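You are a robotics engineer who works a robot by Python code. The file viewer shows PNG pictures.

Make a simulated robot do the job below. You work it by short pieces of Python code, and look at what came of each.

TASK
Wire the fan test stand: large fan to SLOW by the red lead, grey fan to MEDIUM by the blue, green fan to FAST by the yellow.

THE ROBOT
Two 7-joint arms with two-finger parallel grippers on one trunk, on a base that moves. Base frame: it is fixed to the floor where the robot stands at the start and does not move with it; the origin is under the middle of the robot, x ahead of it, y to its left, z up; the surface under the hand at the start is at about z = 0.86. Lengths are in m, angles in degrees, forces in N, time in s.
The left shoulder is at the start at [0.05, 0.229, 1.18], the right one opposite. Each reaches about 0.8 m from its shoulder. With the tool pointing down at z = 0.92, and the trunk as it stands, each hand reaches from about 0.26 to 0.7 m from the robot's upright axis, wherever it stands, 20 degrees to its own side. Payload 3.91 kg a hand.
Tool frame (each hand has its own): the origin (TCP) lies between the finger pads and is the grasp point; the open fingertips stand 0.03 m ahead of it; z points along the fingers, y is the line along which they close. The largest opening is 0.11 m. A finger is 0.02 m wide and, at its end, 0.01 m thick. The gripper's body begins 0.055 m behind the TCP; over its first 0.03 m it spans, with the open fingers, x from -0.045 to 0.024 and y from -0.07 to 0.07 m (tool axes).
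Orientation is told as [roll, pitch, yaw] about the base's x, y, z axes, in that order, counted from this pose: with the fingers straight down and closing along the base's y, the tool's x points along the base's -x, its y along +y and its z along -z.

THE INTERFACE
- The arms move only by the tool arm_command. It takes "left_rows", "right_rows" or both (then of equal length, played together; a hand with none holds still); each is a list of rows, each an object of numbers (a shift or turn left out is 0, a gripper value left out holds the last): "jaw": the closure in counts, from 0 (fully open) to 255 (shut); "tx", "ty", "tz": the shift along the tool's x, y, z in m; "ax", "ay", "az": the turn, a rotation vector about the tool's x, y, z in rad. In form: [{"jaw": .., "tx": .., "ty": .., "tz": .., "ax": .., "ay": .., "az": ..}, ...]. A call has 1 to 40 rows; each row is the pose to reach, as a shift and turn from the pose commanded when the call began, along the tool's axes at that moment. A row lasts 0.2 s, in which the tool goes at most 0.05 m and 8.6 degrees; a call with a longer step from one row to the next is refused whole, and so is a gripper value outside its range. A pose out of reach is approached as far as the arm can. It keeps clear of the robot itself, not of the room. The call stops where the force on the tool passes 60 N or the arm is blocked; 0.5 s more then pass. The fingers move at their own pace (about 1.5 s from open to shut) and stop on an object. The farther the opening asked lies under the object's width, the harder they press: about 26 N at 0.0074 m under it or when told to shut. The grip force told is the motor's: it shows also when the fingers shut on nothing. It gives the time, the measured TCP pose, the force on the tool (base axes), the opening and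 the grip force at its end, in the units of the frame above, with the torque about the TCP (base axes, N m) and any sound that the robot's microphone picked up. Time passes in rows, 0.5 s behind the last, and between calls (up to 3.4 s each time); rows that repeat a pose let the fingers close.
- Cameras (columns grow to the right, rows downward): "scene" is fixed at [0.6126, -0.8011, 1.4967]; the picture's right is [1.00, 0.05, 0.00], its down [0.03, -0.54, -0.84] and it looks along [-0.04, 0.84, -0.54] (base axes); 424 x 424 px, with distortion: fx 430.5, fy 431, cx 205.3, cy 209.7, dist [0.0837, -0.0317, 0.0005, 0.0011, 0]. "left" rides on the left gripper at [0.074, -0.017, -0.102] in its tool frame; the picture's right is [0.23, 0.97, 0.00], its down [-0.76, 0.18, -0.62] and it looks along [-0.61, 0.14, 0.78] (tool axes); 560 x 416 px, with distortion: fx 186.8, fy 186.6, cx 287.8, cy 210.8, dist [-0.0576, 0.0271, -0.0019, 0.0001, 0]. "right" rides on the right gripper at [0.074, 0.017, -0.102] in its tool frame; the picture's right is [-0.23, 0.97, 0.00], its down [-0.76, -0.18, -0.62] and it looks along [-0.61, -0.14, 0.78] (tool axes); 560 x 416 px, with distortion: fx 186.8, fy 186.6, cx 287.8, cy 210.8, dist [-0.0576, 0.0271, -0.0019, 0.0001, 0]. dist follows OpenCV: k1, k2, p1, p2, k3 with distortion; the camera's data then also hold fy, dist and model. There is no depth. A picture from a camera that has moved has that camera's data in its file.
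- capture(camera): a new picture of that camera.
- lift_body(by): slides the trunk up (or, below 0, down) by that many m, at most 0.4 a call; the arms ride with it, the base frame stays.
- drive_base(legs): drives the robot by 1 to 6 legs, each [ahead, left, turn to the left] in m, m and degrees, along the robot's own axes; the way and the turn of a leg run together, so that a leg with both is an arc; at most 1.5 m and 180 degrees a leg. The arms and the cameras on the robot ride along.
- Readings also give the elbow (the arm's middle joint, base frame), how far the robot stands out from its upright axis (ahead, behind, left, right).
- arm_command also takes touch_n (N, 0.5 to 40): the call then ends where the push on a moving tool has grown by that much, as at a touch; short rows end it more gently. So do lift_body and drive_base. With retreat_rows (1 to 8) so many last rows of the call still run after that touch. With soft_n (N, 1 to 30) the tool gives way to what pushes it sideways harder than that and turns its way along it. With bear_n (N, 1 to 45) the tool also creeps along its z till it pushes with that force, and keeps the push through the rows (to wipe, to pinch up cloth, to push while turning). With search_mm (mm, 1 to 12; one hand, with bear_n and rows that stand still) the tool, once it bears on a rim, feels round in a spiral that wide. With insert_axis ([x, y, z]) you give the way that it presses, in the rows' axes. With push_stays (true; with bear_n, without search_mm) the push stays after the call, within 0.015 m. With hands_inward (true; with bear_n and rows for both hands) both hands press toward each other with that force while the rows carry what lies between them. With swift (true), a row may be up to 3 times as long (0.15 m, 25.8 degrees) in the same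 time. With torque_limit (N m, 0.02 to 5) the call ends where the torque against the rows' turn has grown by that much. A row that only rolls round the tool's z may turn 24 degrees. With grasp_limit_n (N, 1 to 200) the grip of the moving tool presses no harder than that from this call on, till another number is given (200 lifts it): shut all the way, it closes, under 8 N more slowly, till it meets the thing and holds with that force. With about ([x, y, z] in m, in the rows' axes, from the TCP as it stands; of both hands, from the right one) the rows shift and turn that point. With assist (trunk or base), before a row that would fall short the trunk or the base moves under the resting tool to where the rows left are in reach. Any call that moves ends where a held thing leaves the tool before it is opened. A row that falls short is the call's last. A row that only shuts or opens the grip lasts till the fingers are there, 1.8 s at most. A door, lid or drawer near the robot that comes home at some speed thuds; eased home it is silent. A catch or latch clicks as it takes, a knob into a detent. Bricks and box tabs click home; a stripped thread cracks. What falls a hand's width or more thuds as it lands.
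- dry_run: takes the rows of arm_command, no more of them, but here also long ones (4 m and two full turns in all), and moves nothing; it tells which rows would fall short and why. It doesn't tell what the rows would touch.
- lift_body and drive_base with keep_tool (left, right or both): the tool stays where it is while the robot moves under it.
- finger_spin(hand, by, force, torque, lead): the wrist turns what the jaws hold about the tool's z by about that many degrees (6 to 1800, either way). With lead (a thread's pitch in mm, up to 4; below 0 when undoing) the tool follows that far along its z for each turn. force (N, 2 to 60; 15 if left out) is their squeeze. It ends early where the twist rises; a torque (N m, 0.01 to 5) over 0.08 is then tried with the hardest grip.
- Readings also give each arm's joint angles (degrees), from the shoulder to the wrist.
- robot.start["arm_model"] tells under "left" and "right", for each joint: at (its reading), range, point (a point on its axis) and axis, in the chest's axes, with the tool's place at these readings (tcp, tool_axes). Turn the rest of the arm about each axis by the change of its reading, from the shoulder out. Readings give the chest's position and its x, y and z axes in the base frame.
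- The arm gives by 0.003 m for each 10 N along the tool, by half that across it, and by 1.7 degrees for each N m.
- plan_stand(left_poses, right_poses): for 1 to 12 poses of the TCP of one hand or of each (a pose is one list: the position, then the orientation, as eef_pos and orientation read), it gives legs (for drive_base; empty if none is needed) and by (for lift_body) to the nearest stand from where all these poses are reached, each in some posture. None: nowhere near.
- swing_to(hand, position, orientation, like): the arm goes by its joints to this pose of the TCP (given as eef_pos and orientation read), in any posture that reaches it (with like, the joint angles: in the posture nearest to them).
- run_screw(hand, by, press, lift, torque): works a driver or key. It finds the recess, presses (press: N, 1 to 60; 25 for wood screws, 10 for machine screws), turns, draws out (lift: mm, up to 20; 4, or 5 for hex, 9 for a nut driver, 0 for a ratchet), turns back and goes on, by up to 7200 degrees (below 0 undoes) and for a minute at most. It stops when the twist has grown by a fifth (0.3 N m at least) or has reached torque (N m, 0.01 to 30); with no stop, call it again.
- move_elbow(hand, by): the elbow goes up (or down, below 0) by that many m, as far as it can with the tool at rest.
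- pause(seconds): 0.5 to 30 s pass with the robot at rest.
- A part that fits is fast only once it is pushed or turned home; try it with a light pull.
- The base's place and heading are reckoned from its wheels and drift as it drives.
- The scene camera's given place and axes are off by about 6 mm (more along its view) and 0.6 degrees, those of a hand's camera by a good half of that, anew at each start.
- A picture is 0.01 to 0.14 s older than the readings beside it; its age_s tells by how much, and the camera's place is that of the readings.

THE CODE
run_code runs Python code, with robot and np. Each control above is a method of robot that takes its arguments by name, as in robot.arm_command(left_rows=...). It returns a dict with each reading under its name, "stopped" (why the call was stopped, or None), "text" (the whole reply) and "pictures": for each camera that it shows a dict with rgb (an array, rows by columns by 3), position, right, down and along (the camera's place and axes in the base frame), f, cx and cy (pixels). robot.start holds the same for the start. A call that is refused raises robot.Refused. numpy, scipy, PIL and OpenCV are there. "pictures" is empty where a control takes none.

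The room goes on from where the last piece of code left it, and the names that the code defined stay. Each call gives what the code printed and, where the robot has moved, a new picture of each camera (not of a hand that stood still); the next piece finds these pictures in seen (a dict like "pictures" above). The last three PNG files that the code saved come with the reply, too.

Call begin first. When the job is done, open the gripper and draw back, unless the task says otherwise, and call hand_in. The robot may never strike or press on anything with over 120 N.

Request:
begin()

```text
The code runs in /workdir/runs/start0.
time: 0.0
left_eef_pos: [0.3051, 0.1762, 1.1779]
left_orientation: [0.0, 0.0, 0.2]
left_force: [0.6, 0.4, 0.7]
left_ft_torque: [-0.01, 0.05, 0.0]
left_opening: 0.11
left_finger_force: 0.0
left_joint angles: [110.8, 49.5, -72.4, 124.1, 121.4, -108.5, 82.1]
left_elbow: [0.2518, 0.4527, 1.2624]
right_eef_pos: [0.3888, -0.1496, 1.1966]
right_orientation: [0.1, 0.1, 0.0]
right_force: [0.7, -0.2, -0.3]
right_ft_torque: [0.02, 0.03, 0.03]
right_opening: 0.1098
right_finger_force: 0.1
right_joint angles: [104.9, 37.3, -69.0, 104.5, -69.1, 115.2, -105.9]
right_elbow: [0.2966, -0.4005, 1.2491]
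trunk travel left (down, up): [-0.4, 0.103]
robot x, y, heading: [-0.0024, -0.0, 0.1]
stands out: [0.434, 0.295, 0.518, 0.47]
chest position: [-0.0014, 0.0006, 1.1803]
chest axes: [[1.0, 0.0, 0.0], [0.0, 1.0, 0.0], [0.0, 0.0, 1.0]]
at 0 s; pictures: scene, right, left
```

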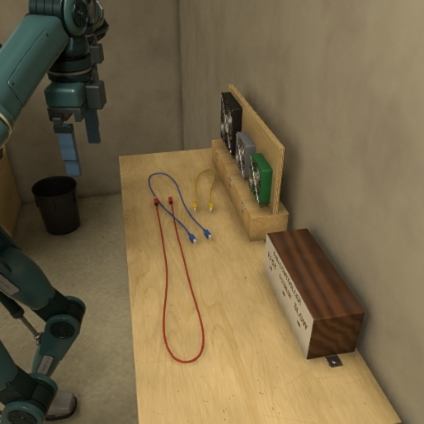

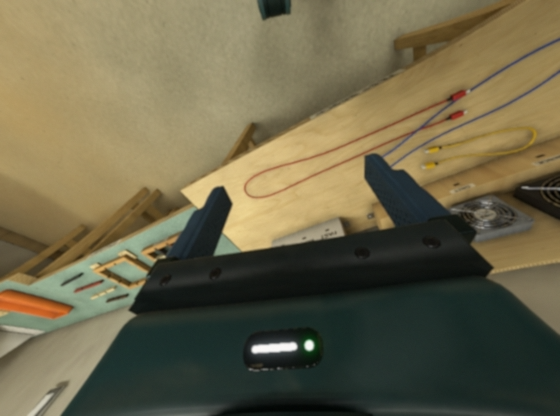

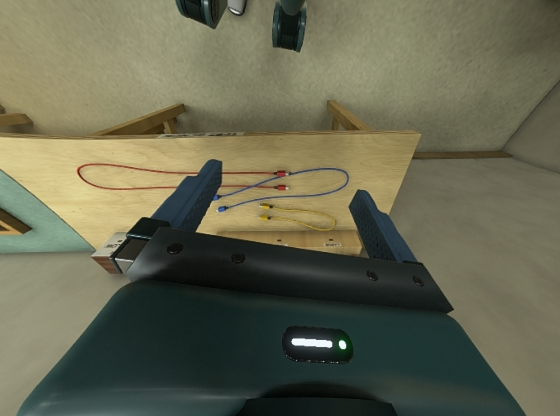

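```python
import numpy as np, cv2, json
from PIL import Image
S=robot.start
print(S.keys())
for k,v in S['pictures'].items():
    print(k,{a:b for a,b in v.items() if a!='rgb'})
print(S['arm_model'])
print(S['text'])
def up(rgb,box=None,s=3,name='a.png'):
    im=Image.fromarray(rgb)
    if box: im=im.crop(box)
    im=im.resize((int(im.width*s),int(im.height*s)),Image.BICUBIC); im.save(name)
up(S['pictures']['scene']['rgb'],(110,70,390,390),4,'a.png')
up(S['pictures']['left']['rgb'],(60,120,430,290),4,'b.png')
up(S['pictures']['right']['rgb'],(220,20,560,270),4,'c.png')
```

```text
dict_keys(['stopped', 'text', 'time', 'left_eef_pos', 'left_orientation', 'left_force', 'left_ft_torque', 'left_opening', 'left_finger_force', 'left_joint angles', 'left_elbow', 'right_eef_pos', 'right_orientation', 'right_force', 'right_ft_torque', 'right_opening', 'right_finger_force', 'right_joint angles', 'right_elbow', 'trunk travel left (down, up)', 'robot x, y, heading', 'stands out', 'chest position', 'chest axes', 'pictures', 'arm_model'])
scene {'position': array([ 0.6126, -0.8011,  1.4967]), 'right': array([0.9989, 0.0472, 0.    ]), 'down': array([ 0.0256, -0.5421, -0.8399]), 'along': array([-0.0396,  0.839 , -0.5427]), 'f': 430.5, 'cx': 205.3, 'cy': 209.7, 'fy': 431.0, 'dist': array([ 0.0837, -0.0317,  0.0005,  0.0011,  0.    ]), 'model': 'radial', 'age_s': 0.028}
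right {'position': array([ 0.3162, -0.1311,  1.2988]), 'right': array([2.281e-01, 9.736e-01, 8.000e-04]), 'down': array([ 0.7623, -0.179 ,  0.6219]), 'along': array([ 0.6057, -0.1413, -0.7831]), 'f': 186.8, 'cx': 287.8, 'cy': 210.8, 'fy': 186.6, 'dist': array([-0.0576,  0.0271, -0.0019,  0.0001,  0.    ]), 'model': 'radial', 'age_s': 0.036}
left {'position': array([0.2326, 0.1596, 1.2802]), 'right': array([-0.2288,  0.9735, -0.    ]), 'down': array([0.761 , 0.1788, 0.6236]), 'along': array([ 0.6071,  0.1427, -0.7817]), 'f': 186.8, 'cx': 287.8, 'cy': 210.8, 'fy': 186.6, 'dist': array([-0.0576,  0.0271, -0.0019,  0.0001,  0.    ]), 'model': 'radial', 'age_s': 0.037}
{'left': {'at': [110.76, 49.49, -72.4, 124.14, 121.36, -108.46, 82.12], 'range': [[-66.0, 170.0], [-23.0, 147.0], [-147.0, 147.0], [2.0, 144.0], [-164.0, 164.0], [-115.0, 115.0], [-172.0, 172.0]], 'point': [[0.05, 0.1646, 0.0], [0.05, 0.229, 0.0], [0.1065, 0.2997, 0.0214], [0.2497, 0.4523, 0.0822], [0.2788, 0.3678, 0.1225], [0.3055, 0.1762, 0.1873], [0.3056, 0.1761, 0.1323]], 'axis': [[0.0, -1.0, 0.0], [-0.3545, 0.0, 0.935], [-0.6074, -0.7603, -0.2303], [0.5529, -0.1964, -0.8098], [-0.1313, 0.9392, -0.3174], [-0.9904, -0.1385, 0.0], [-0.0001, 0.0009, 1.0]], 'slides': [False, False, False, False, False, False, False], 'tcp': [0.3056, 0.176, -0.0027], 'tool_axes': [[-1.0, -0.0014, -0.0001], [-0.0014, 1.0, -0.0009], [0.0001, -0.0009, -1.0]]}, 'right': {'at': [104.92, 37.33, -68.98, 104.45, -69.12, 115.16, -105.87], 'range': [[-66.0, 170.0], [-23.0, 147.0], [-147.0, 147.0], [2.0, 144.0], [-164.0, 164.0], [-115.0, 115.0], [-172.0, 172.0]], 'point': [[0.05, -0.1646, 0.0], [0.05, -0.229, 0.0], [0.1215, -0.2854, 0.019], [0.2973, -0.4021, 0.0733], [0.3383, -0.3267, 0.1206], [0.389, -0.1492, 0.2074], [0.3889, -0.1491, 0.1524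]], 'axis': [[0.0, -1.0, 0.0], [0.2574, 0.0, -0.9663], [0.7683, -0.6064, 0.2047], [-0.4505, -0.2853, 0.846], [0.2485, 0.8701, 0.4257], [-0.9617, 0.2739, 0.0015], [-0.0013, 0.001, -1.0]], 'slides': [False, False, False, False, False, False, False], 'tcp': [0.3887, -0.149, 0.0174], 'tool_axes': [[-1.0, 0.0006, 0.0013], [0.0006, 1.0, 0.001], [-0.0013, 0.001, -1.0]]}}
time: 0.0
left_eef_pos: [0.3051, 0.1762, 1.1779]
left_orientation: [0.0, 0.0, 0.2]
left_force: [0.6, 0.4, 0.7]
left_ft_torque: [-0.01, 0.05, 0.0]
left_opening: 0.11
left_finger_force: 0.0
left_joint angles: [110.8, 49.5, -72.4, 124.1, 121.4, -108.5, 82.1]
left_elbow: [0.2518, 0.4527, 1.2624]
right_eef_pos: [0.3888, -0.1496, 1.1966]
right_orientation: [0.1, 0.1, 0.0]
right_force: [0.7, -0.2, -0.3]
right_ft_torque: [0.02, 0.03, 0.03]
right_opening: 0.1098
right_finger_force: 0.1
right_joint angles: [104.9, 37.3, -69.0, 104.5, -69.1, 115.2, -105.9]
right_elbow: [0.2966, -0.4005, 1.2491]
trunk travel left (down, up): [-0.4, 0.103]
robot x, y, heading: [-0.0024, -0.0, 0.1]
stands out: [0.434, 0.295, 0.518, 0.47]
chest position: [-0.0014, 0.0006, 1.1803]
chest axes: [[1.0, 0.0, 0.0], [0.0, 1.0, 0.0], [0.0, 0.0, 1.0]]
at 0 s; pictures: a.png, b.png, c.png
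```

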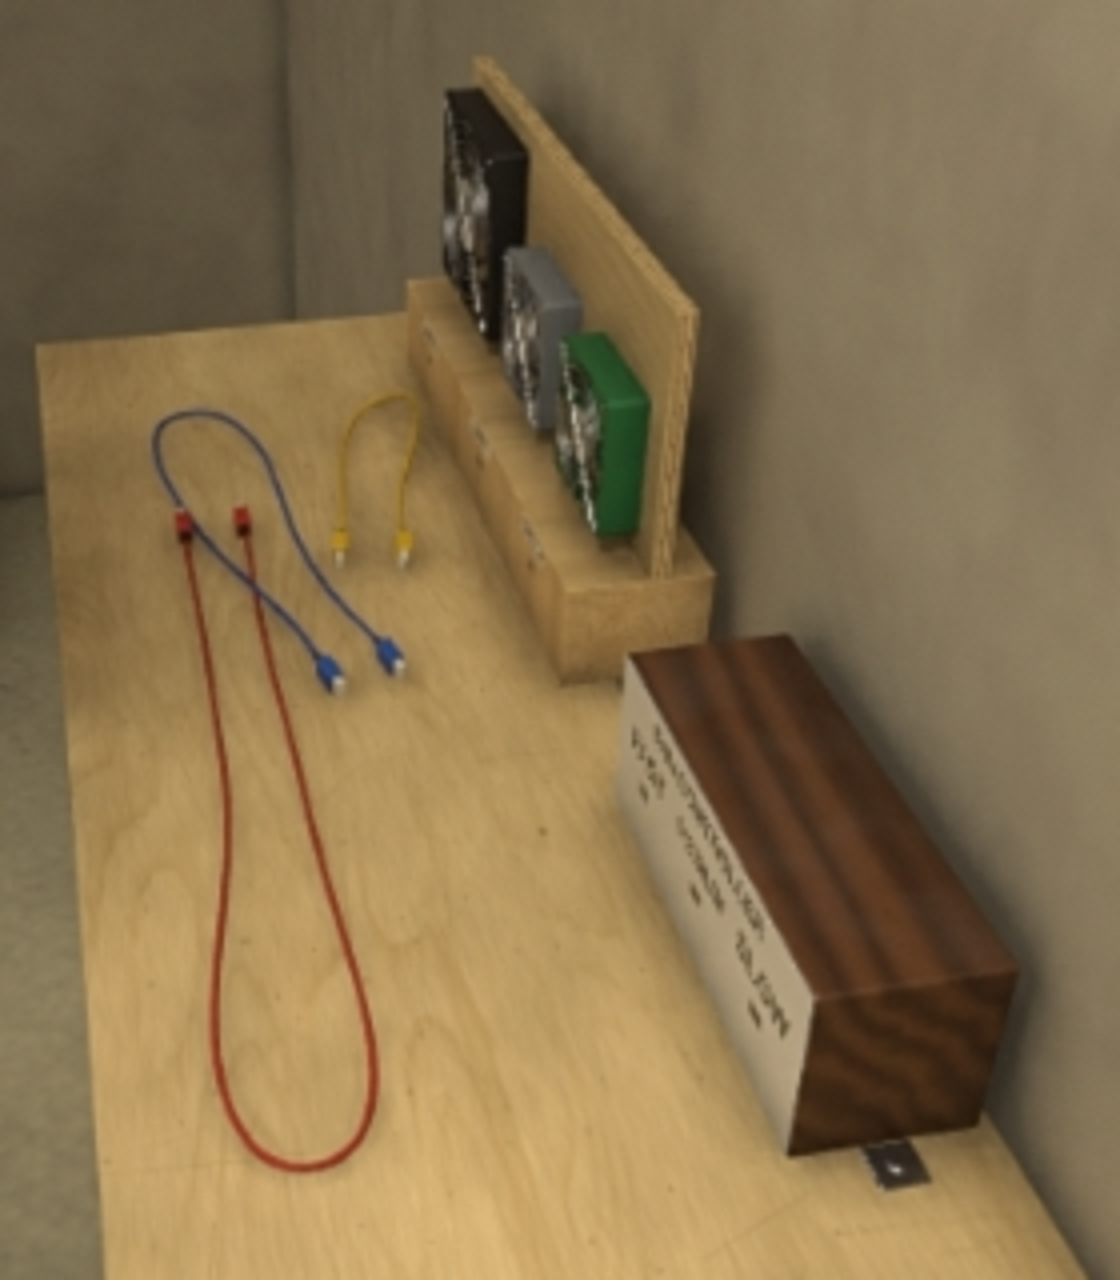

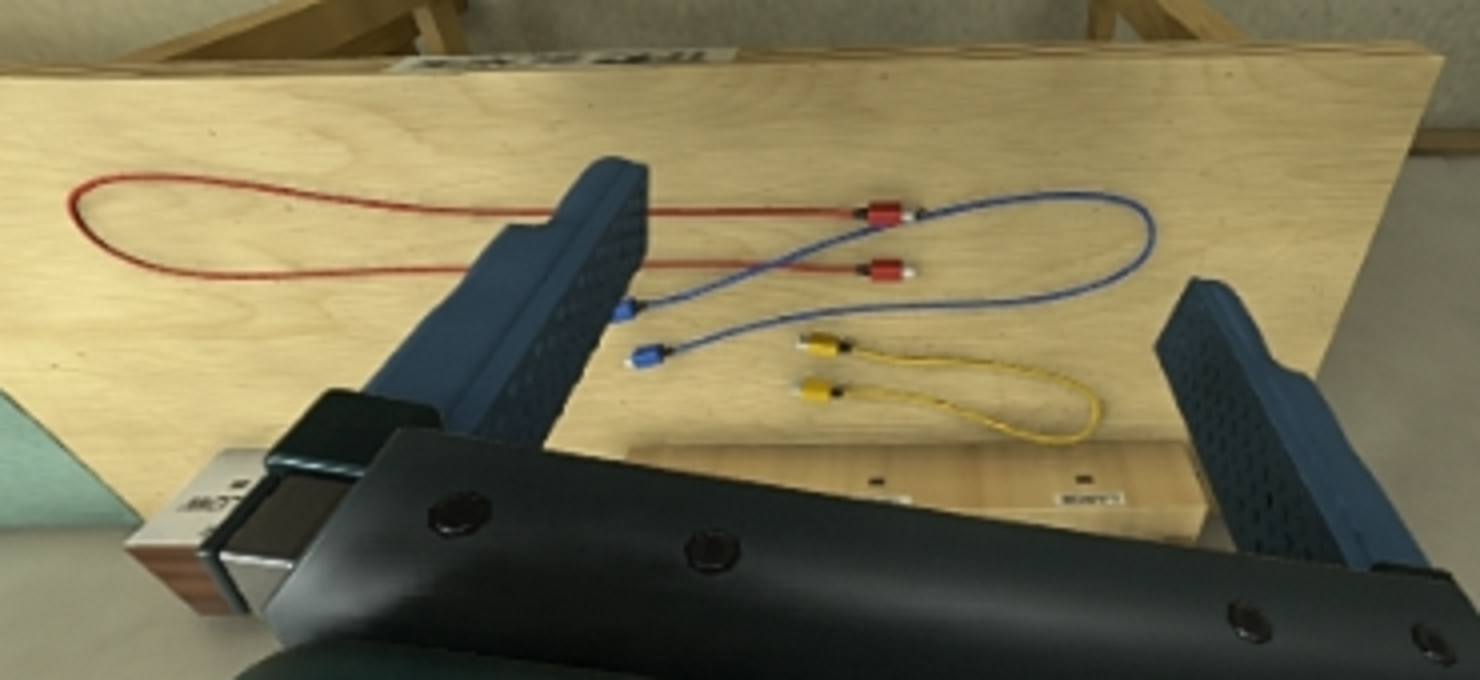

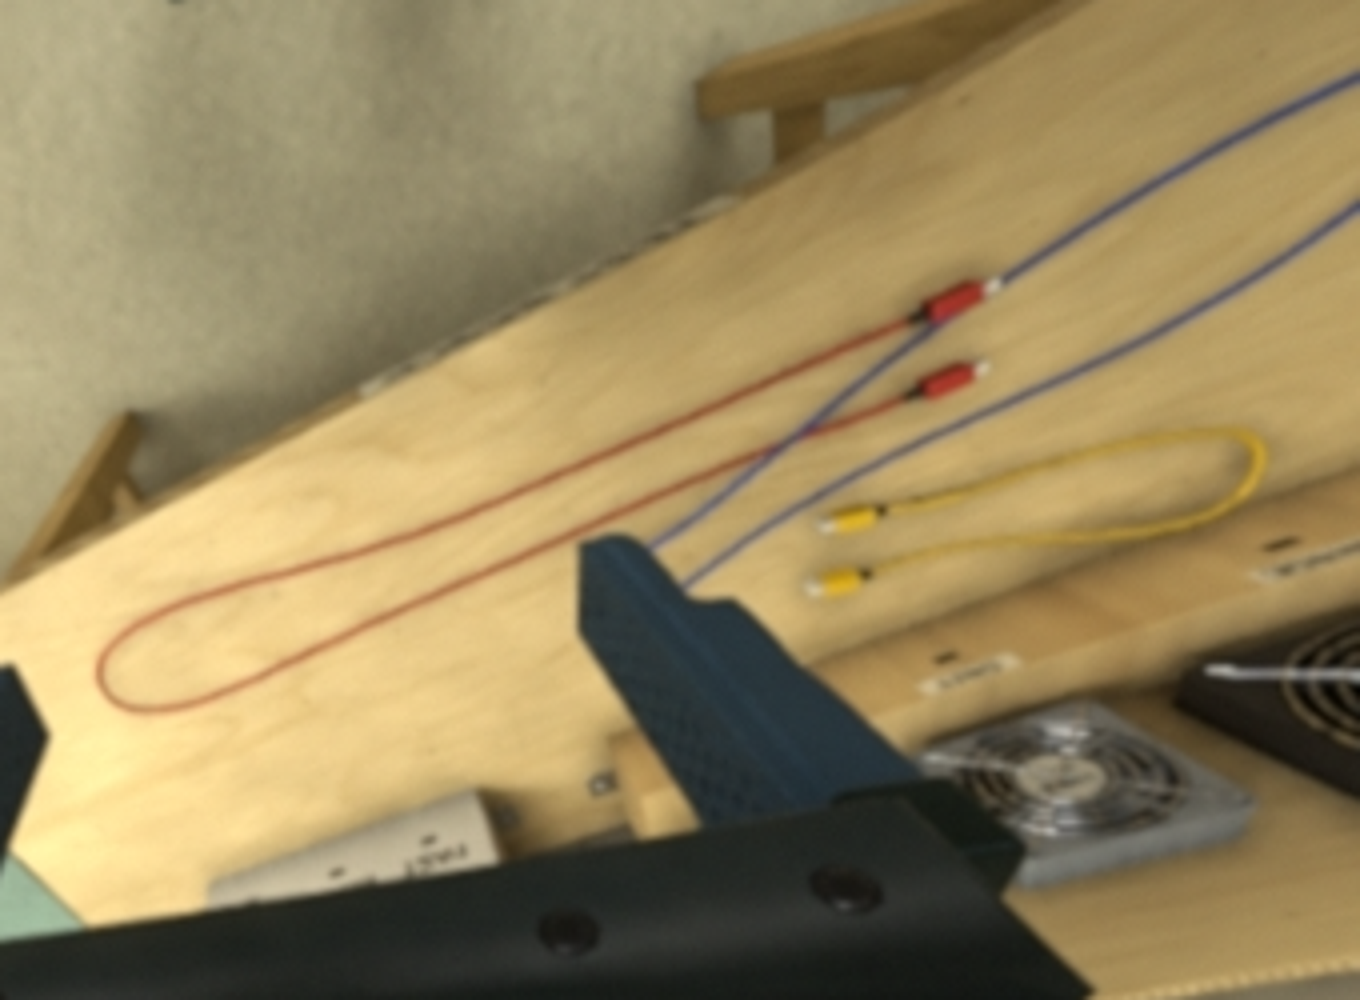

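```python
from scipy.spatial.transform import Rotation as Rot
np.set_printoptions(precision=4,suppress=True)
def Kof(c): return np.array([[c['f'],0,c['cx']],[0,c.get('fy',c['f']),c['cy']],[0,0,1.]])
def Rof(c): return np.array([c['right'],c['down'],c['along']]).T
def ray(c,u,v):
    p=cv2.undistortPointsIter(np.array([[[u,v]]],float),Kof(c),np.array(c['dist'],float),None,None,(3,100,1e-9))[0,0]
    d=Rof(c)@np.array([p[0],p[1],1.]); return np.array(c['position'],float),d/np.linalg.norm(d)
def proj(c,P):
    P=np.atleast_2d(np.array(P,float)); q=(P-c['position'])@Rof(c)
    uv,_=cv2.projectPoints(q.reshape(-1,1,3),np.zeros(3),np.zeros(3),Kof(c),np.array(c['dist'],float))
    return uv.reshape(-1,2)
def onz(c,u,v,z):
    o,d=ray(c,u,v); return o+d*(z-o[2])/d[2]
def onplane(c,u,v,p,n):
    o,d=ray(c,u,v); return o+d*np.dot(np.array(p)-o,n)/np.dot(d,n)
def tri(obs):
    A=np.zeros((3,3));b=np.zeros(3)
    for c,u,v in obs:
        o,d=ray(c,u,v); M=np.eye(3)-np.outer(d,d); A+=M;b+=M@o
    P=np.linalg.solve(A,b)
    return P,[np.round(proj(c,P)[0]-[u,v],1) for c,u,v in obs]
P0=S['pictures']; sc,L0,R0=P0['scene'],P0['left'],P0['right']
def s_(x,y): return (sc,110+x/4-.375,70+y/4-.375)
def l_(x,y): return (L0,60+x/4-.375,120+y/4-.375)
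def r_(x,y): return (R0,220+x/4-.375,20+y/4-.375)
print('red1',tri([s_(183,527),l_(885,214),r_(953,301)]))
print('red2',tri([s_(242,520),l_(886,270),r_(947,381)]))
print('blue1',tri([s_(328,672),l_(620,310)]))
print('blue2',tri([s_(389,654),l_(648,355)]))
print('y1',tri([s_(341,543),l_(822,345),r_(853,519)]))
print('y2',tri([s_(404,543),l_(816,390),r_(840,583)]))
print('large',tri([s_(433,362),l_(1084,479),r_(1280,544)]))
print('grey',tri([s_(481,460),l_(877,481),r_(946,657)]))
print('fast',tri([s_(644,794),r_(430,840)]))
print('med',tri([s_(696,896),r_(337,873)]))
print('slow',tri([s_(755,1017),l_(239,484)]))
for n,p in dict(tableNL=(38,346),tableN=(105,1270),tabFL=(400,313),standB=(562,682),boxB=(790,1153),boxB2=(980,1125),redloop=(300,1168),blueloop=(200,411),yloop=(395,397)).items():
    print(n,onz(*s_(*p),0.86))
```

```text
red1 (array([0.4338, 0.1873, 0.8799]), [array([1.4, 0.1]), array([-1.2, -1.2]), array([ 2.7, -1.4])])
red2 (array([0.4719, 0.1962, 0.8805]), [array([1. , 0.3]), array([-1. , -0.7]), array([ 2.5, -1.1])])
blue1 (array([0.5422, 0.0346, 0.8769]), [array([ 0.9, -0.7]), array([-0.3, -1. ])])
blue2 (array([0.5773, 0.0535, 0.877 ]), [array([ 0.5, -0.4]), array([-0.2, -0.5])])
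y1 (array([0.5401, 0.167 , 0.8808]), [array([0.4, 0.8]), array([-0.9, -0.2]), array([ 2.2, -0.4])])
y2 (array([0.5817, 0.1693, 0.8802]), [array([0.2, 0.9]), array([-0.8,  0. ]), array([ 2.1, -0.3])])
large (array([0.5946, 0.3705, 0.9126]), [array([-0.2,  1.5]), array([-0.4,  0.4]), array([ 4.1, -0.1])])
grey (array([0.6309, 0.2248, 0.9117]), [array([-0.2,  1.5]), array([-0.6,  0.2]), array([2.6, 0.2])])
fast (array([ 0.7157, -0.1057,  0.906 ]), [array([-0.1,  0.1]), array([0.1, 0.1])])
med (array([ 0.7348, -0.1784,  0.9052]), [array([-0. ,  0.1]), array([0., 0.])])
slow (array([ 0.7557, -0.2482,  0.9027]), [array([ 1.1, -1.1]), array([-0.3, -0.8])])
tableNL [0.2614 0.5004 0.86  ]
tableN [ 0.477  -0.3602  0.86  ]
tabFL [0.5625 0.5813 0.86  ]
standB [0.6824 0.0512 0.86  ]
boxB [ 0.768  -0.2884  0.86  ]
boxB2 [ 0.8545 -0.2679  0.86  ]
redloop [ 0.553  -0.3077  0.86  ]
blueloop [0.4126 0.3921 0.86  ]
yloop [0.5646 0.4232 0.86  ]
at 0 s; pictures: none, as the robot has not moved
```

```python
RB=np.diag([-1.,1,-1])
def Rm(o): return Rot.from_euler('xyz',o,degrees=True).as_matrix()@RB
def Om(R): return Rot.from_matrix(R@RB).as_euler('xyz',degrees=True)
last=dict(S)
def upd(r):
    for k,v in r.items():
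        if k!='pictures': last[k]=v
    return r
def pose(h): return np.array(last[h+'_eef_pos'],float),Rm(last[h+'_orientation'])
def rows_to(h,wps,step=0.03,astep=6.,jaw=None,hold=0):
    p0,R0_=pose(h); rows=[]; pa,Ra=p0,R0_
    for p,R in wps:
        p=np.array(p,float)
        if R is None: R=Ra
        R=np.array(R,float)
        if R.shape==(3,): R=Rm(R)
        rv=Rot.from_matrix(Ra.T@R).as_rotvec()
        n=max(1,int(np.ceil(max(np.linalg.norm(p-pa)/step,np.degrees(np.linalg.norm(rv))/astep))))
        for i in range(1,n+1):
            f=i/n; pi=pa+(p-pa)*f; Ri=Ra@Rot.from_rotvec(rv*f).as_matrix()
            t=R0_.T@(pi-p0); a=Rot.from_matrix(R0_.T@Ri).as_rotvec()
            row=dict(tx=t[0],ty=t[1],tz=t[2],ax=a[0],ay=a[1],az=a[2])
            row={k:float(v) for k,v in row.items()}
            if jaw is not None: row['jaw']=jaw
            rows.append(row)
        pa,Ra=p,R
    rows+= [dict(rows[-1]) for _ in range(hold)]
    return rows
def rep(r,h):
    print('t',r.get('time'),'stop',r['stopped'],'pos',r[h+'_eef_pos'],'ori',r[h+'_orientation'],'F',r[h+'_force'],'T',r[h+'_ft_torque'],'open',r[h+'_opening'],'ff',r[h+'_finger_force'],'q',r[h+'_joint angles'],'elb',r[h+'_elbow'])
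    for l in r['text'].split('\n'):
        if not any(l.startswith(x) for x in ('time:','left_','right_','trunk travel','robot x','stands out','chest ')): print('   |',l)
def move(h,wps,step=0.03,astep=6.,jaw=None,hold=0,**kw):
    rows=rows_to(h,wps,step,astep,jaw,hold)
    r=upd(robot.arm_command(**{h+'_rows':rows},**kw)); rep(r,h); return r
def dry(h,wps,step=0.04,astep=8.):
    r=robot.dry_run(**{h+'_rows':rows_to(h,wps,step,astep)}); print(r['text']); return r
def cap(c):
    r=robot.capture(camera=c); return r['pictures'][c]
dry('left',[([0.49,0.16,0.98],[0,0,14.5])])
r=move('left',[([0.49,0.16,0.98],[0,0,14.5])])
L1=r['pictures']['left']
up(L1['rgb'],(80,20,520,280),3,'a.png')
```

```text
every row is in reach
t 2.5 stop None pos [0.4902, 0.1566, 0.9783] ori [0.1, 0.1, 14.0] F [0.7, 0.1, -0.2] T [-0.03, -0.04, 0.01] open 0.11 ff 0.0 q [89.4, 36.6, -91.7, 93.6, 89.4, -88.1, 71.0] elb [0.3101, 0.4006, 1.182]
   | left joints allow a turn about the tool's z of: [240.0, -100.0]
Traceback (most recent call last):
  File "code3", line 43, in <module>
    L1=r['pictures']['left']
       ~~~~~~~~~~~~~^^^^^^^^
KeyError: 'left'
at 2 s; pictures: scene, left
```

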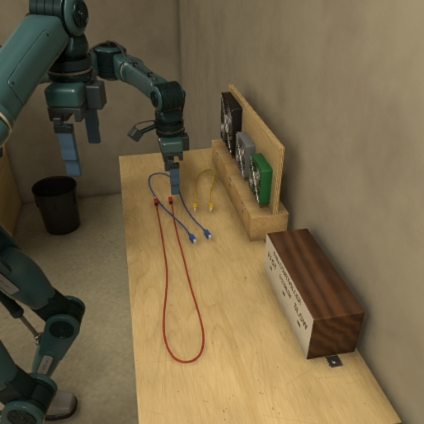

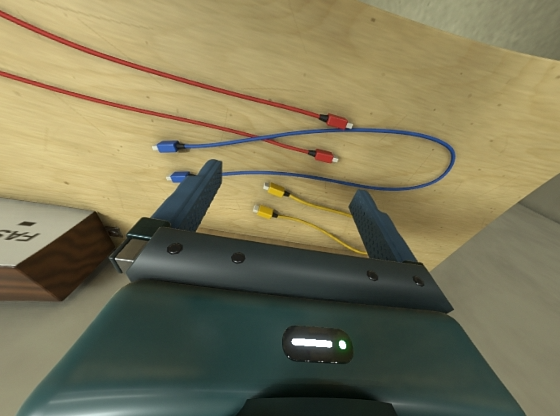

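```python
r=robot.capture(camera='left'); print(r.keys()); print(r['text'])
L1=r['pictures']['left']; print({a:b for a,b in L1.items() if a!='rgb'})
up(L1['rgb'],(140,95,380,235),6,'a.png')
r=upd(robot.pause(seconds=0.5)); rep(r,'left')
```

```text
dict_keys(['stopped', 'text', 'taken', 'pictures'])
taken
{'position': array([0.4232, 0.1219, 1.0811]), 'right': array([-0.456 ,  0.89  ,  0.0021]), 'down': array([0.6974, 0.3558, 0.6221]), 'along': array([ 0.5529,  0.2851, -0.7829]), 'f': 186.8, 'cx': 287.8, 'cy': 210.8, 'fy': 186.6, 'dist': array([-0.0576,  0.0271, -0.0019,  0.0001,  0.    ]), 'model': 'radial', 'age_s': 0.049}
t 3.0 stop None pos [0.4902, 0.1567, 0.9785] ori [0.1, 0.1, 14.6] F [-0.2, -0.3, -0.1] T [0.02, 0.01, 0.0] open 0.11 ff 0.2 q [89.4, 36.6, -91.6, 93.6, 89.4, -88.1, 71.5] elb [0.3101, 0.4006, 1.182]
at 3 s; pictures: scene, a.png
```

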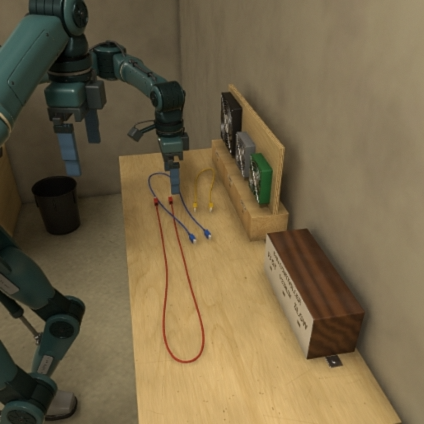

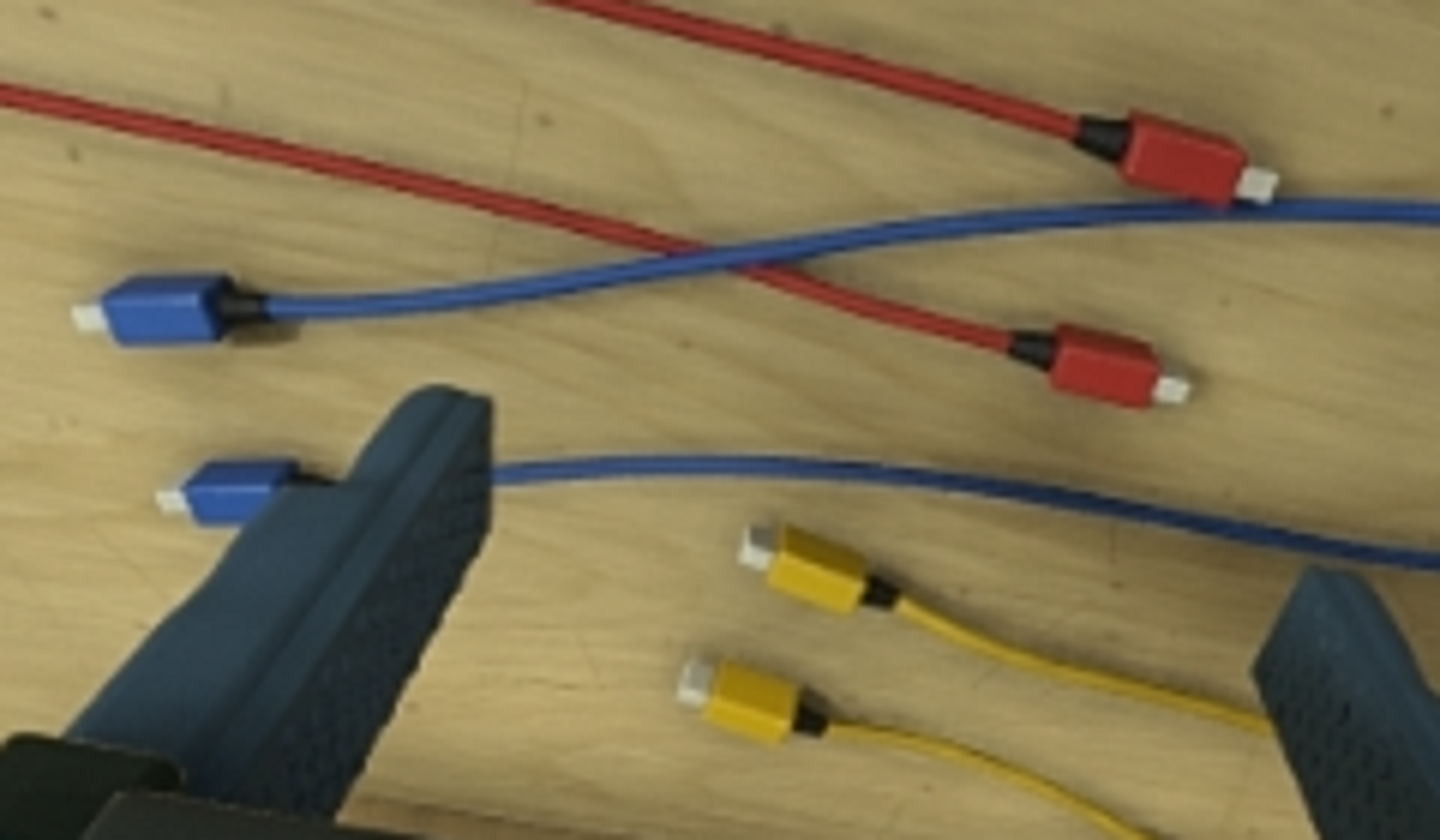

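```python
def goto(h,p,R,tol=0.0007,n=2,**kw):
    r=move(h,[(p,R)],hold=1,**kw)
    for i in range(n):
        if r['stopped']: break
        pp,RR=pose(h)
        Rt=RR if R is None else (Rm(R) if np.array(R).shape==(3,) else np.array(R))
        if np.linalg.norm(pp-p)<tol and np.degrees(Rot.from_matrix(RR.T@Rt).magnitude())<0.4: break
        r=move(h,[(p,Rt)],hold=1,**kw)
    return r
def upr(rgb,box=None,s=3,name='a.png'):
    im=Image.fromarray(rgb)
    if box: im=im.crop(box)
    im=im.resize((int(im.width*s),int(im.height*s)),Image.BICUBIC).rotate(180); im.save(name)
dry('left',[([0.575,0.14,0.96],[0,-30,14.5])])
r=goto('left',[0.575,0.14,0.96],[0,-30,14.5])
L2=cap('left')
up(L2['rgb'],(140,60,440,260),5,'a.png')
```

```text
every row is in reach
t 4.6 stop None pos [0.5755, 0.1419, 0.9612] ori [-0.5, -29.9, 14.5] F [-0.4, -0.2, 0.4] T [0.01, 0.03, -0.03] open 0.11 ff 0.2 q [87.6, 31.1, -97.0, 92.8, 57.6, -75.8, 82.3] elb [0.3235, 0.3712, 1.1693]
   | left joints allow a turn about the tool's z of: [260.0, -160.0]
t 5.1 stop None pos [0.5741, 0.1408, 0.9599] ori [0.3, -30.0, 14.3] F [0.7, 0.0, -0.4] T [0.02, -0.03, 0.01] open 0.11 ff 0.1 q [87.6, 30.6, -97.2, 92.5, 57.4, -76.2, 82.4] elb [0.3269, 0.3692, 1.1691]
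   | left joints allow a turn about the tool's z of: [260.0, -160.0]
t 5.6 stop None pos [0.5757, 0.14, 0.9609] ori [0.3, -30.0, 14.3] F [0.5, -0.1, 0.2] T [0.03, -0.03, -0.03] open 0.11 ff 0.0 q [87.6, 30.4, -97.1, 92.1, 57.4, -76.2, 82.3] elb [0.325, 0.37, 1.1677]
   | left joints allow a turn about the tool's z of: [260.0, -160.0]
at 6 s; pictures: scene, left, a.png
```

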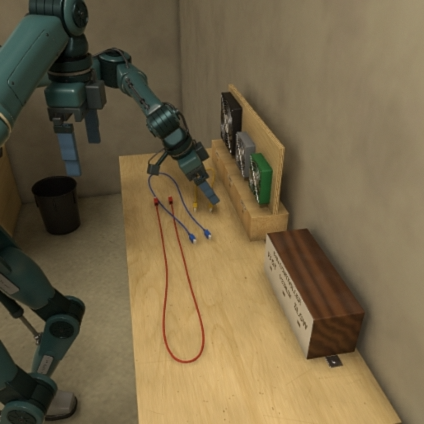

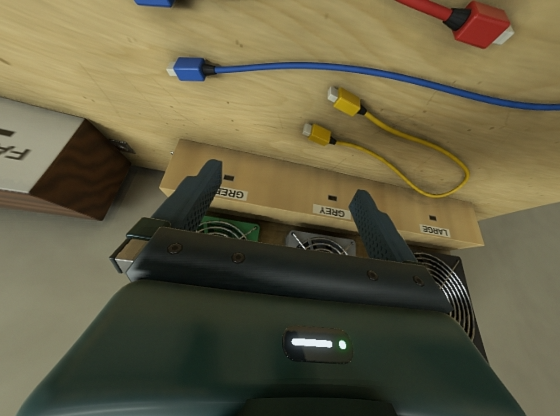

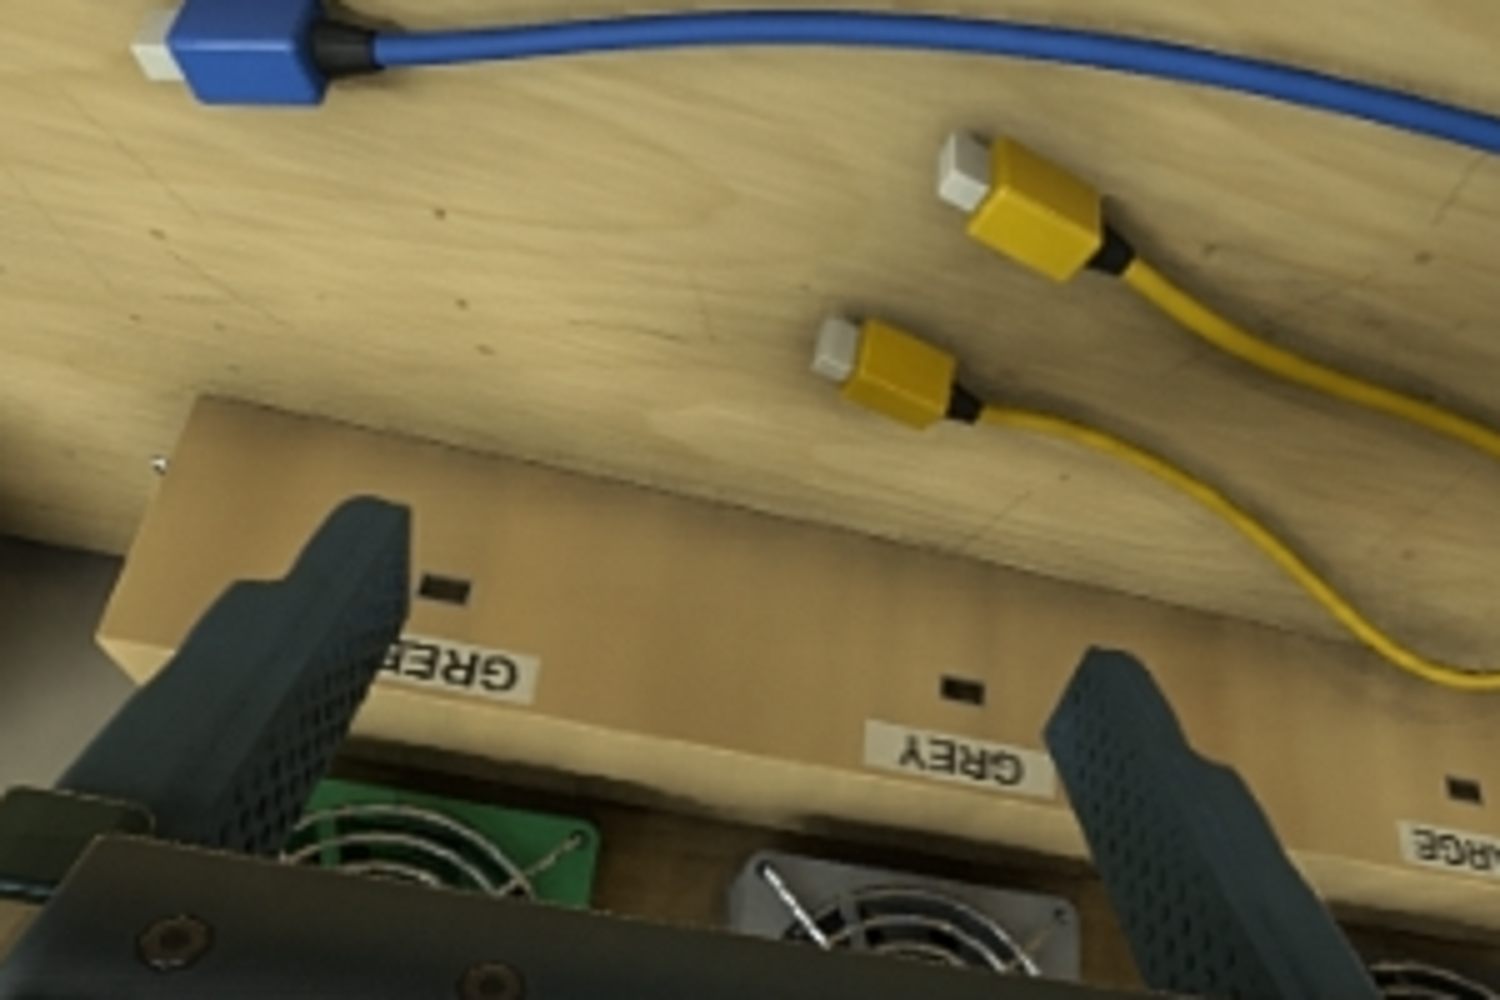

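```python
def crop(c,cx,cy,w=40,h=30,s=12,name='a.png',grid=True,marks=None):
    rgb=c['rgb']; x0=int(round(cx-w));y0=int(round(cy-h))
    im=Image.fromarray(rgb).crop((x0,y0,x0+2*w,y0+2*h)).resize((2*w*s,2*h*s),Image.BICUBIC)
    a=np.array(im)
    if grid:
        for x in range((x0//10+1)*10,x0+2*w,10):
            X=int((x-x0+.5)*s); cv2.line(a,(X,0),(X,10),(255,0,255),1); cv2.putText(a,str(x),(X-12,24),0,0.45,(255,0,255),1)
        for y in range((y0//10+1)*10,y0+2*h,10):
            Y=int((y-y0+.5)*s); cv2.line(a,(0,Y),(10,Y),(255,0,255),1); cv2.putText(a,str(y),(12,Y+5),0,0.45,(255,0,255),1)
    if marks is not None:
        for u,v in marks: cv2.drawMarker(a,(int((u-x0+.5)*s),int((v-y0+.5)*s)),(0,255,0),cv2.MARKER_CROSS,10,1)
    if name: Image.fromarray(a).save(name)
    return a
r=goto('left',[0.585,0.16,0.925],[0,-35,14.5],n=0)
L3=cap('left')
crop(L3,*proj(L3,[0.56,0.168,0.879])[0],70,55,10,'a.png')
crop(L3,290,190,120,60,6,'b.png')
```

```text
t 6.5 stop None pos [0.5838, 0.1595, 0.9242] ori [-0.5, -35.3, 14.7] F [-0.7, 0.4, -0.1] T [0.02, -0.04, 0.0] open 0.11 ff 0.1 q [83.9, 32.3, -100.9, 92.4, 47.7, -70.2, 86.7] elb [0.3193, 0.3765, 1.1511]
   | left joints allow a turn about the tool's z of: [280.0, -160.0]
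at 7 s; pictures: scene, left, a.png, b.png
```

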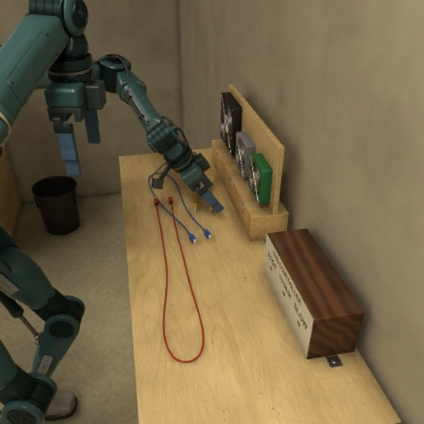

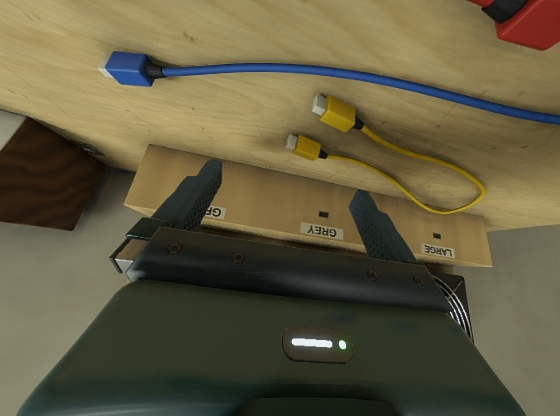

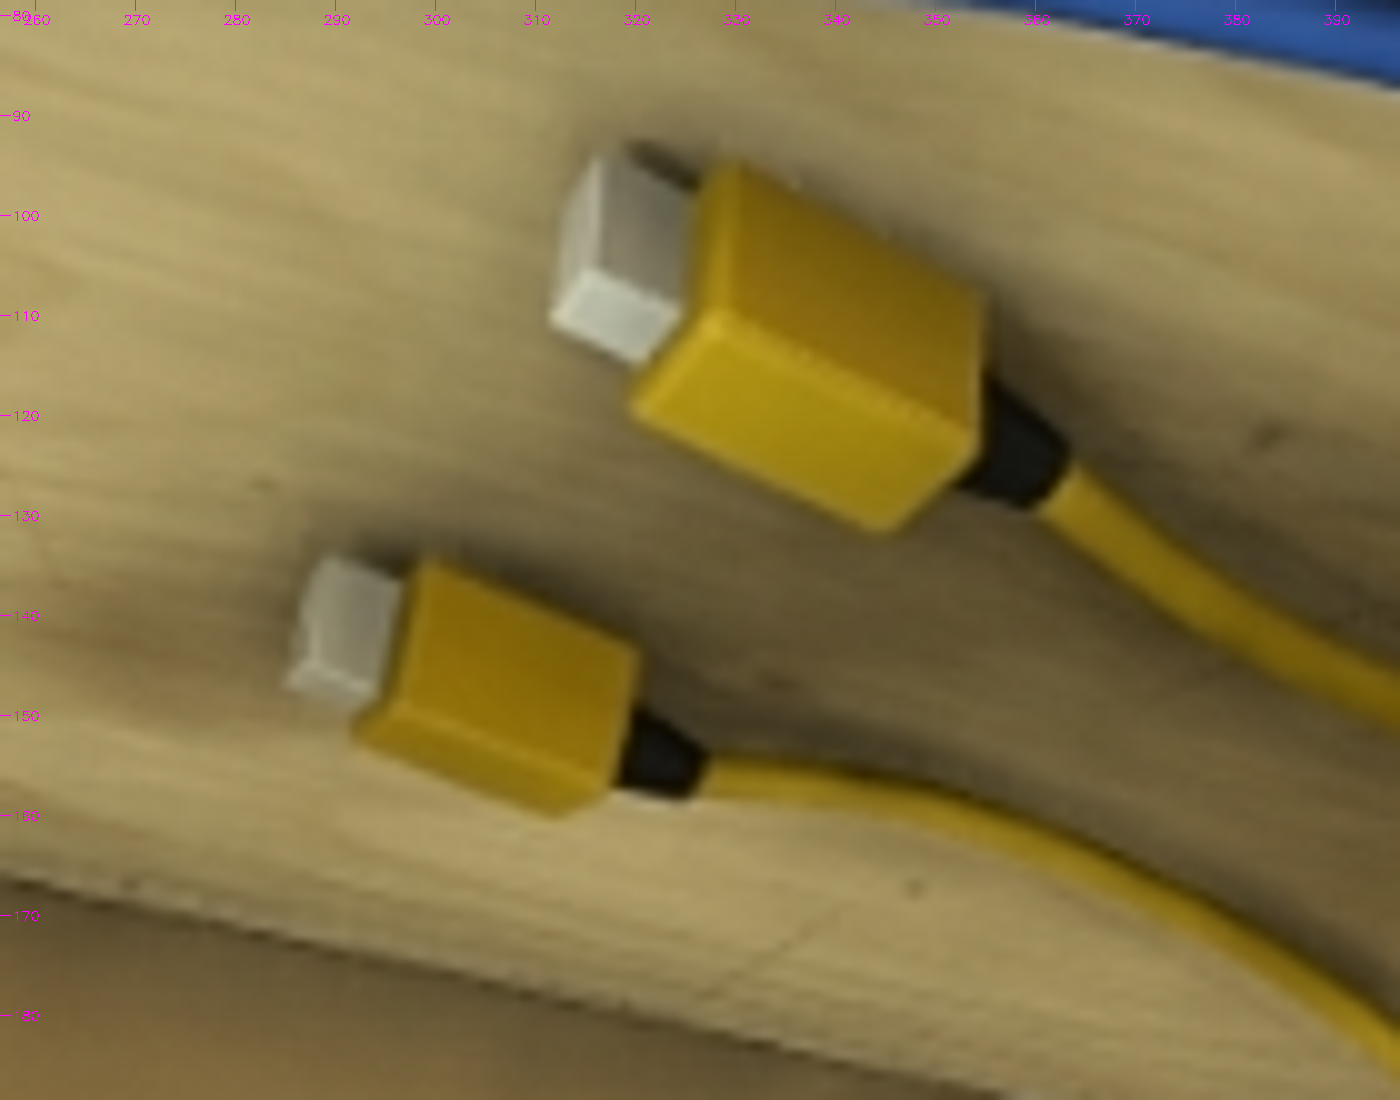

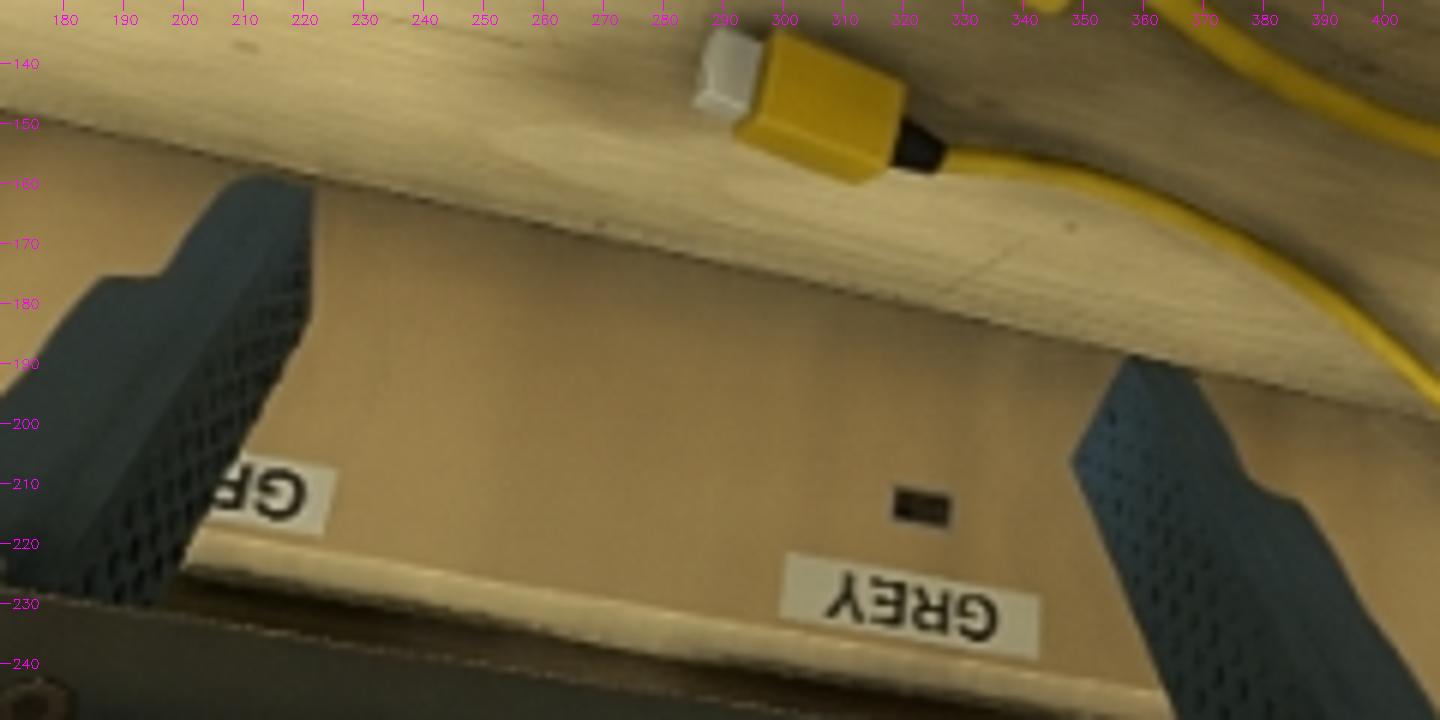

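```python
dry('right',[([0.30,-0.36,1.17],[0,0,-20])])
r=move('right',[([0.30,-0.36,1.17],[0,0,-20])])
V={'L0':L0,'L1':L1,'L2':L2,'L3':L3}
def look(name,p,o,via=None):
    wps=(via or [])+[(p,o)]
    r=move('left',wps,hold=3)
    assert not r['stopped']
    V[name]=cap('left'); V[name]['tool']=pose('left'); return V[name]
look('L4',[0.555,0.31,0.93],[0,-40,25],via=[([0.56,0.16,0.96],[0,-35,14.5])])
look('L5',[0.615,0.10,0.93],[0,-40,14.5],via=[([0.54,0.30,0.95],[0,-40,20]),([0.59,0.10,0.95],[0,-40,14.5])])
dry('left',[([0.66,-0.13,0.94],[0,-40,14.5])])
dry('left',[([0.72,-0.25,0.92],[0,-35,14.5])])
crop(V['L4'],290,170,170,100,4,'a.png');crop(V['L5'],290,170,170,100,4,'b.png');
```

```text
every row is in reach
t 8.6 stop None pos [0.2984, -0.3606, 1.1715] ori [-0.1, -0.3, -20.3] F [-0.2, 0.4, 0.8] T [0.0, -0.01, 0.0] open 0.1098 ff 0.0 q [128.3, 83.1, -93.7, 122.4, -66.4, 115.8, -115.2] elb [0.0942, -0.5325, 1.2193]
   | right joints allow a turn about the tool's z of: [290.0, -50.0]
t 10.9 stop None pos [0.553, 0.3099, 0.9292] ori [0.4, -40.0, 24.7] F [0.2, 0.7, -0.2] T [0.01, -0.01, -0.04] open 0.11 ff 0.1 q [85.3, 54.0, -103.8, 103.6, 40.9, -68.7, 89.9] elb [0.2489, 0.4676, 1.1632]
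   | left joints allow a turn about the tool's z of: [280.0, -90.0]
t 13.6 stop None pos [0.6184, 0.0994, 0.9311] ori [-0.1, -40.1, 14.9] F [0.4, 0.1, -0.3] T [0.01, -0.01, 0.0] open 0.11 ff 0.0 q [83.4, 20.1, -100.0, 81.1, 44.2, -71.7, 88.7] elb [0.3459, 0.3175, 1.1465]
   | left joints allow a turn about the tool's z of: [280.0, -150.0]
left hand would fall short: row 5, 6 (row 5: joint 2 at its end (1 is at the shoulder); short by 0.003 m and 0.0 degrees; no clear posture reaches the last pose from here; it does with the base 0.1 m ahead and 0.0 to the left; with assist the robot looks for a place from which the rows are in reach)
left hand would fall short: row 5, 6, 7, 8, 9, 10 (row 5: joint 2 at its end (1 is at the shoulder); short by 0.01 m and 0.0 degrees; no clear posture reaches the last pose from here; it does with the base 0.141 m ahead and -0.141 to the left; with assist the robot looks for a place from which the rows are in reach)
at 14 s; pictures: scene, right, left, a.png, b.png
```

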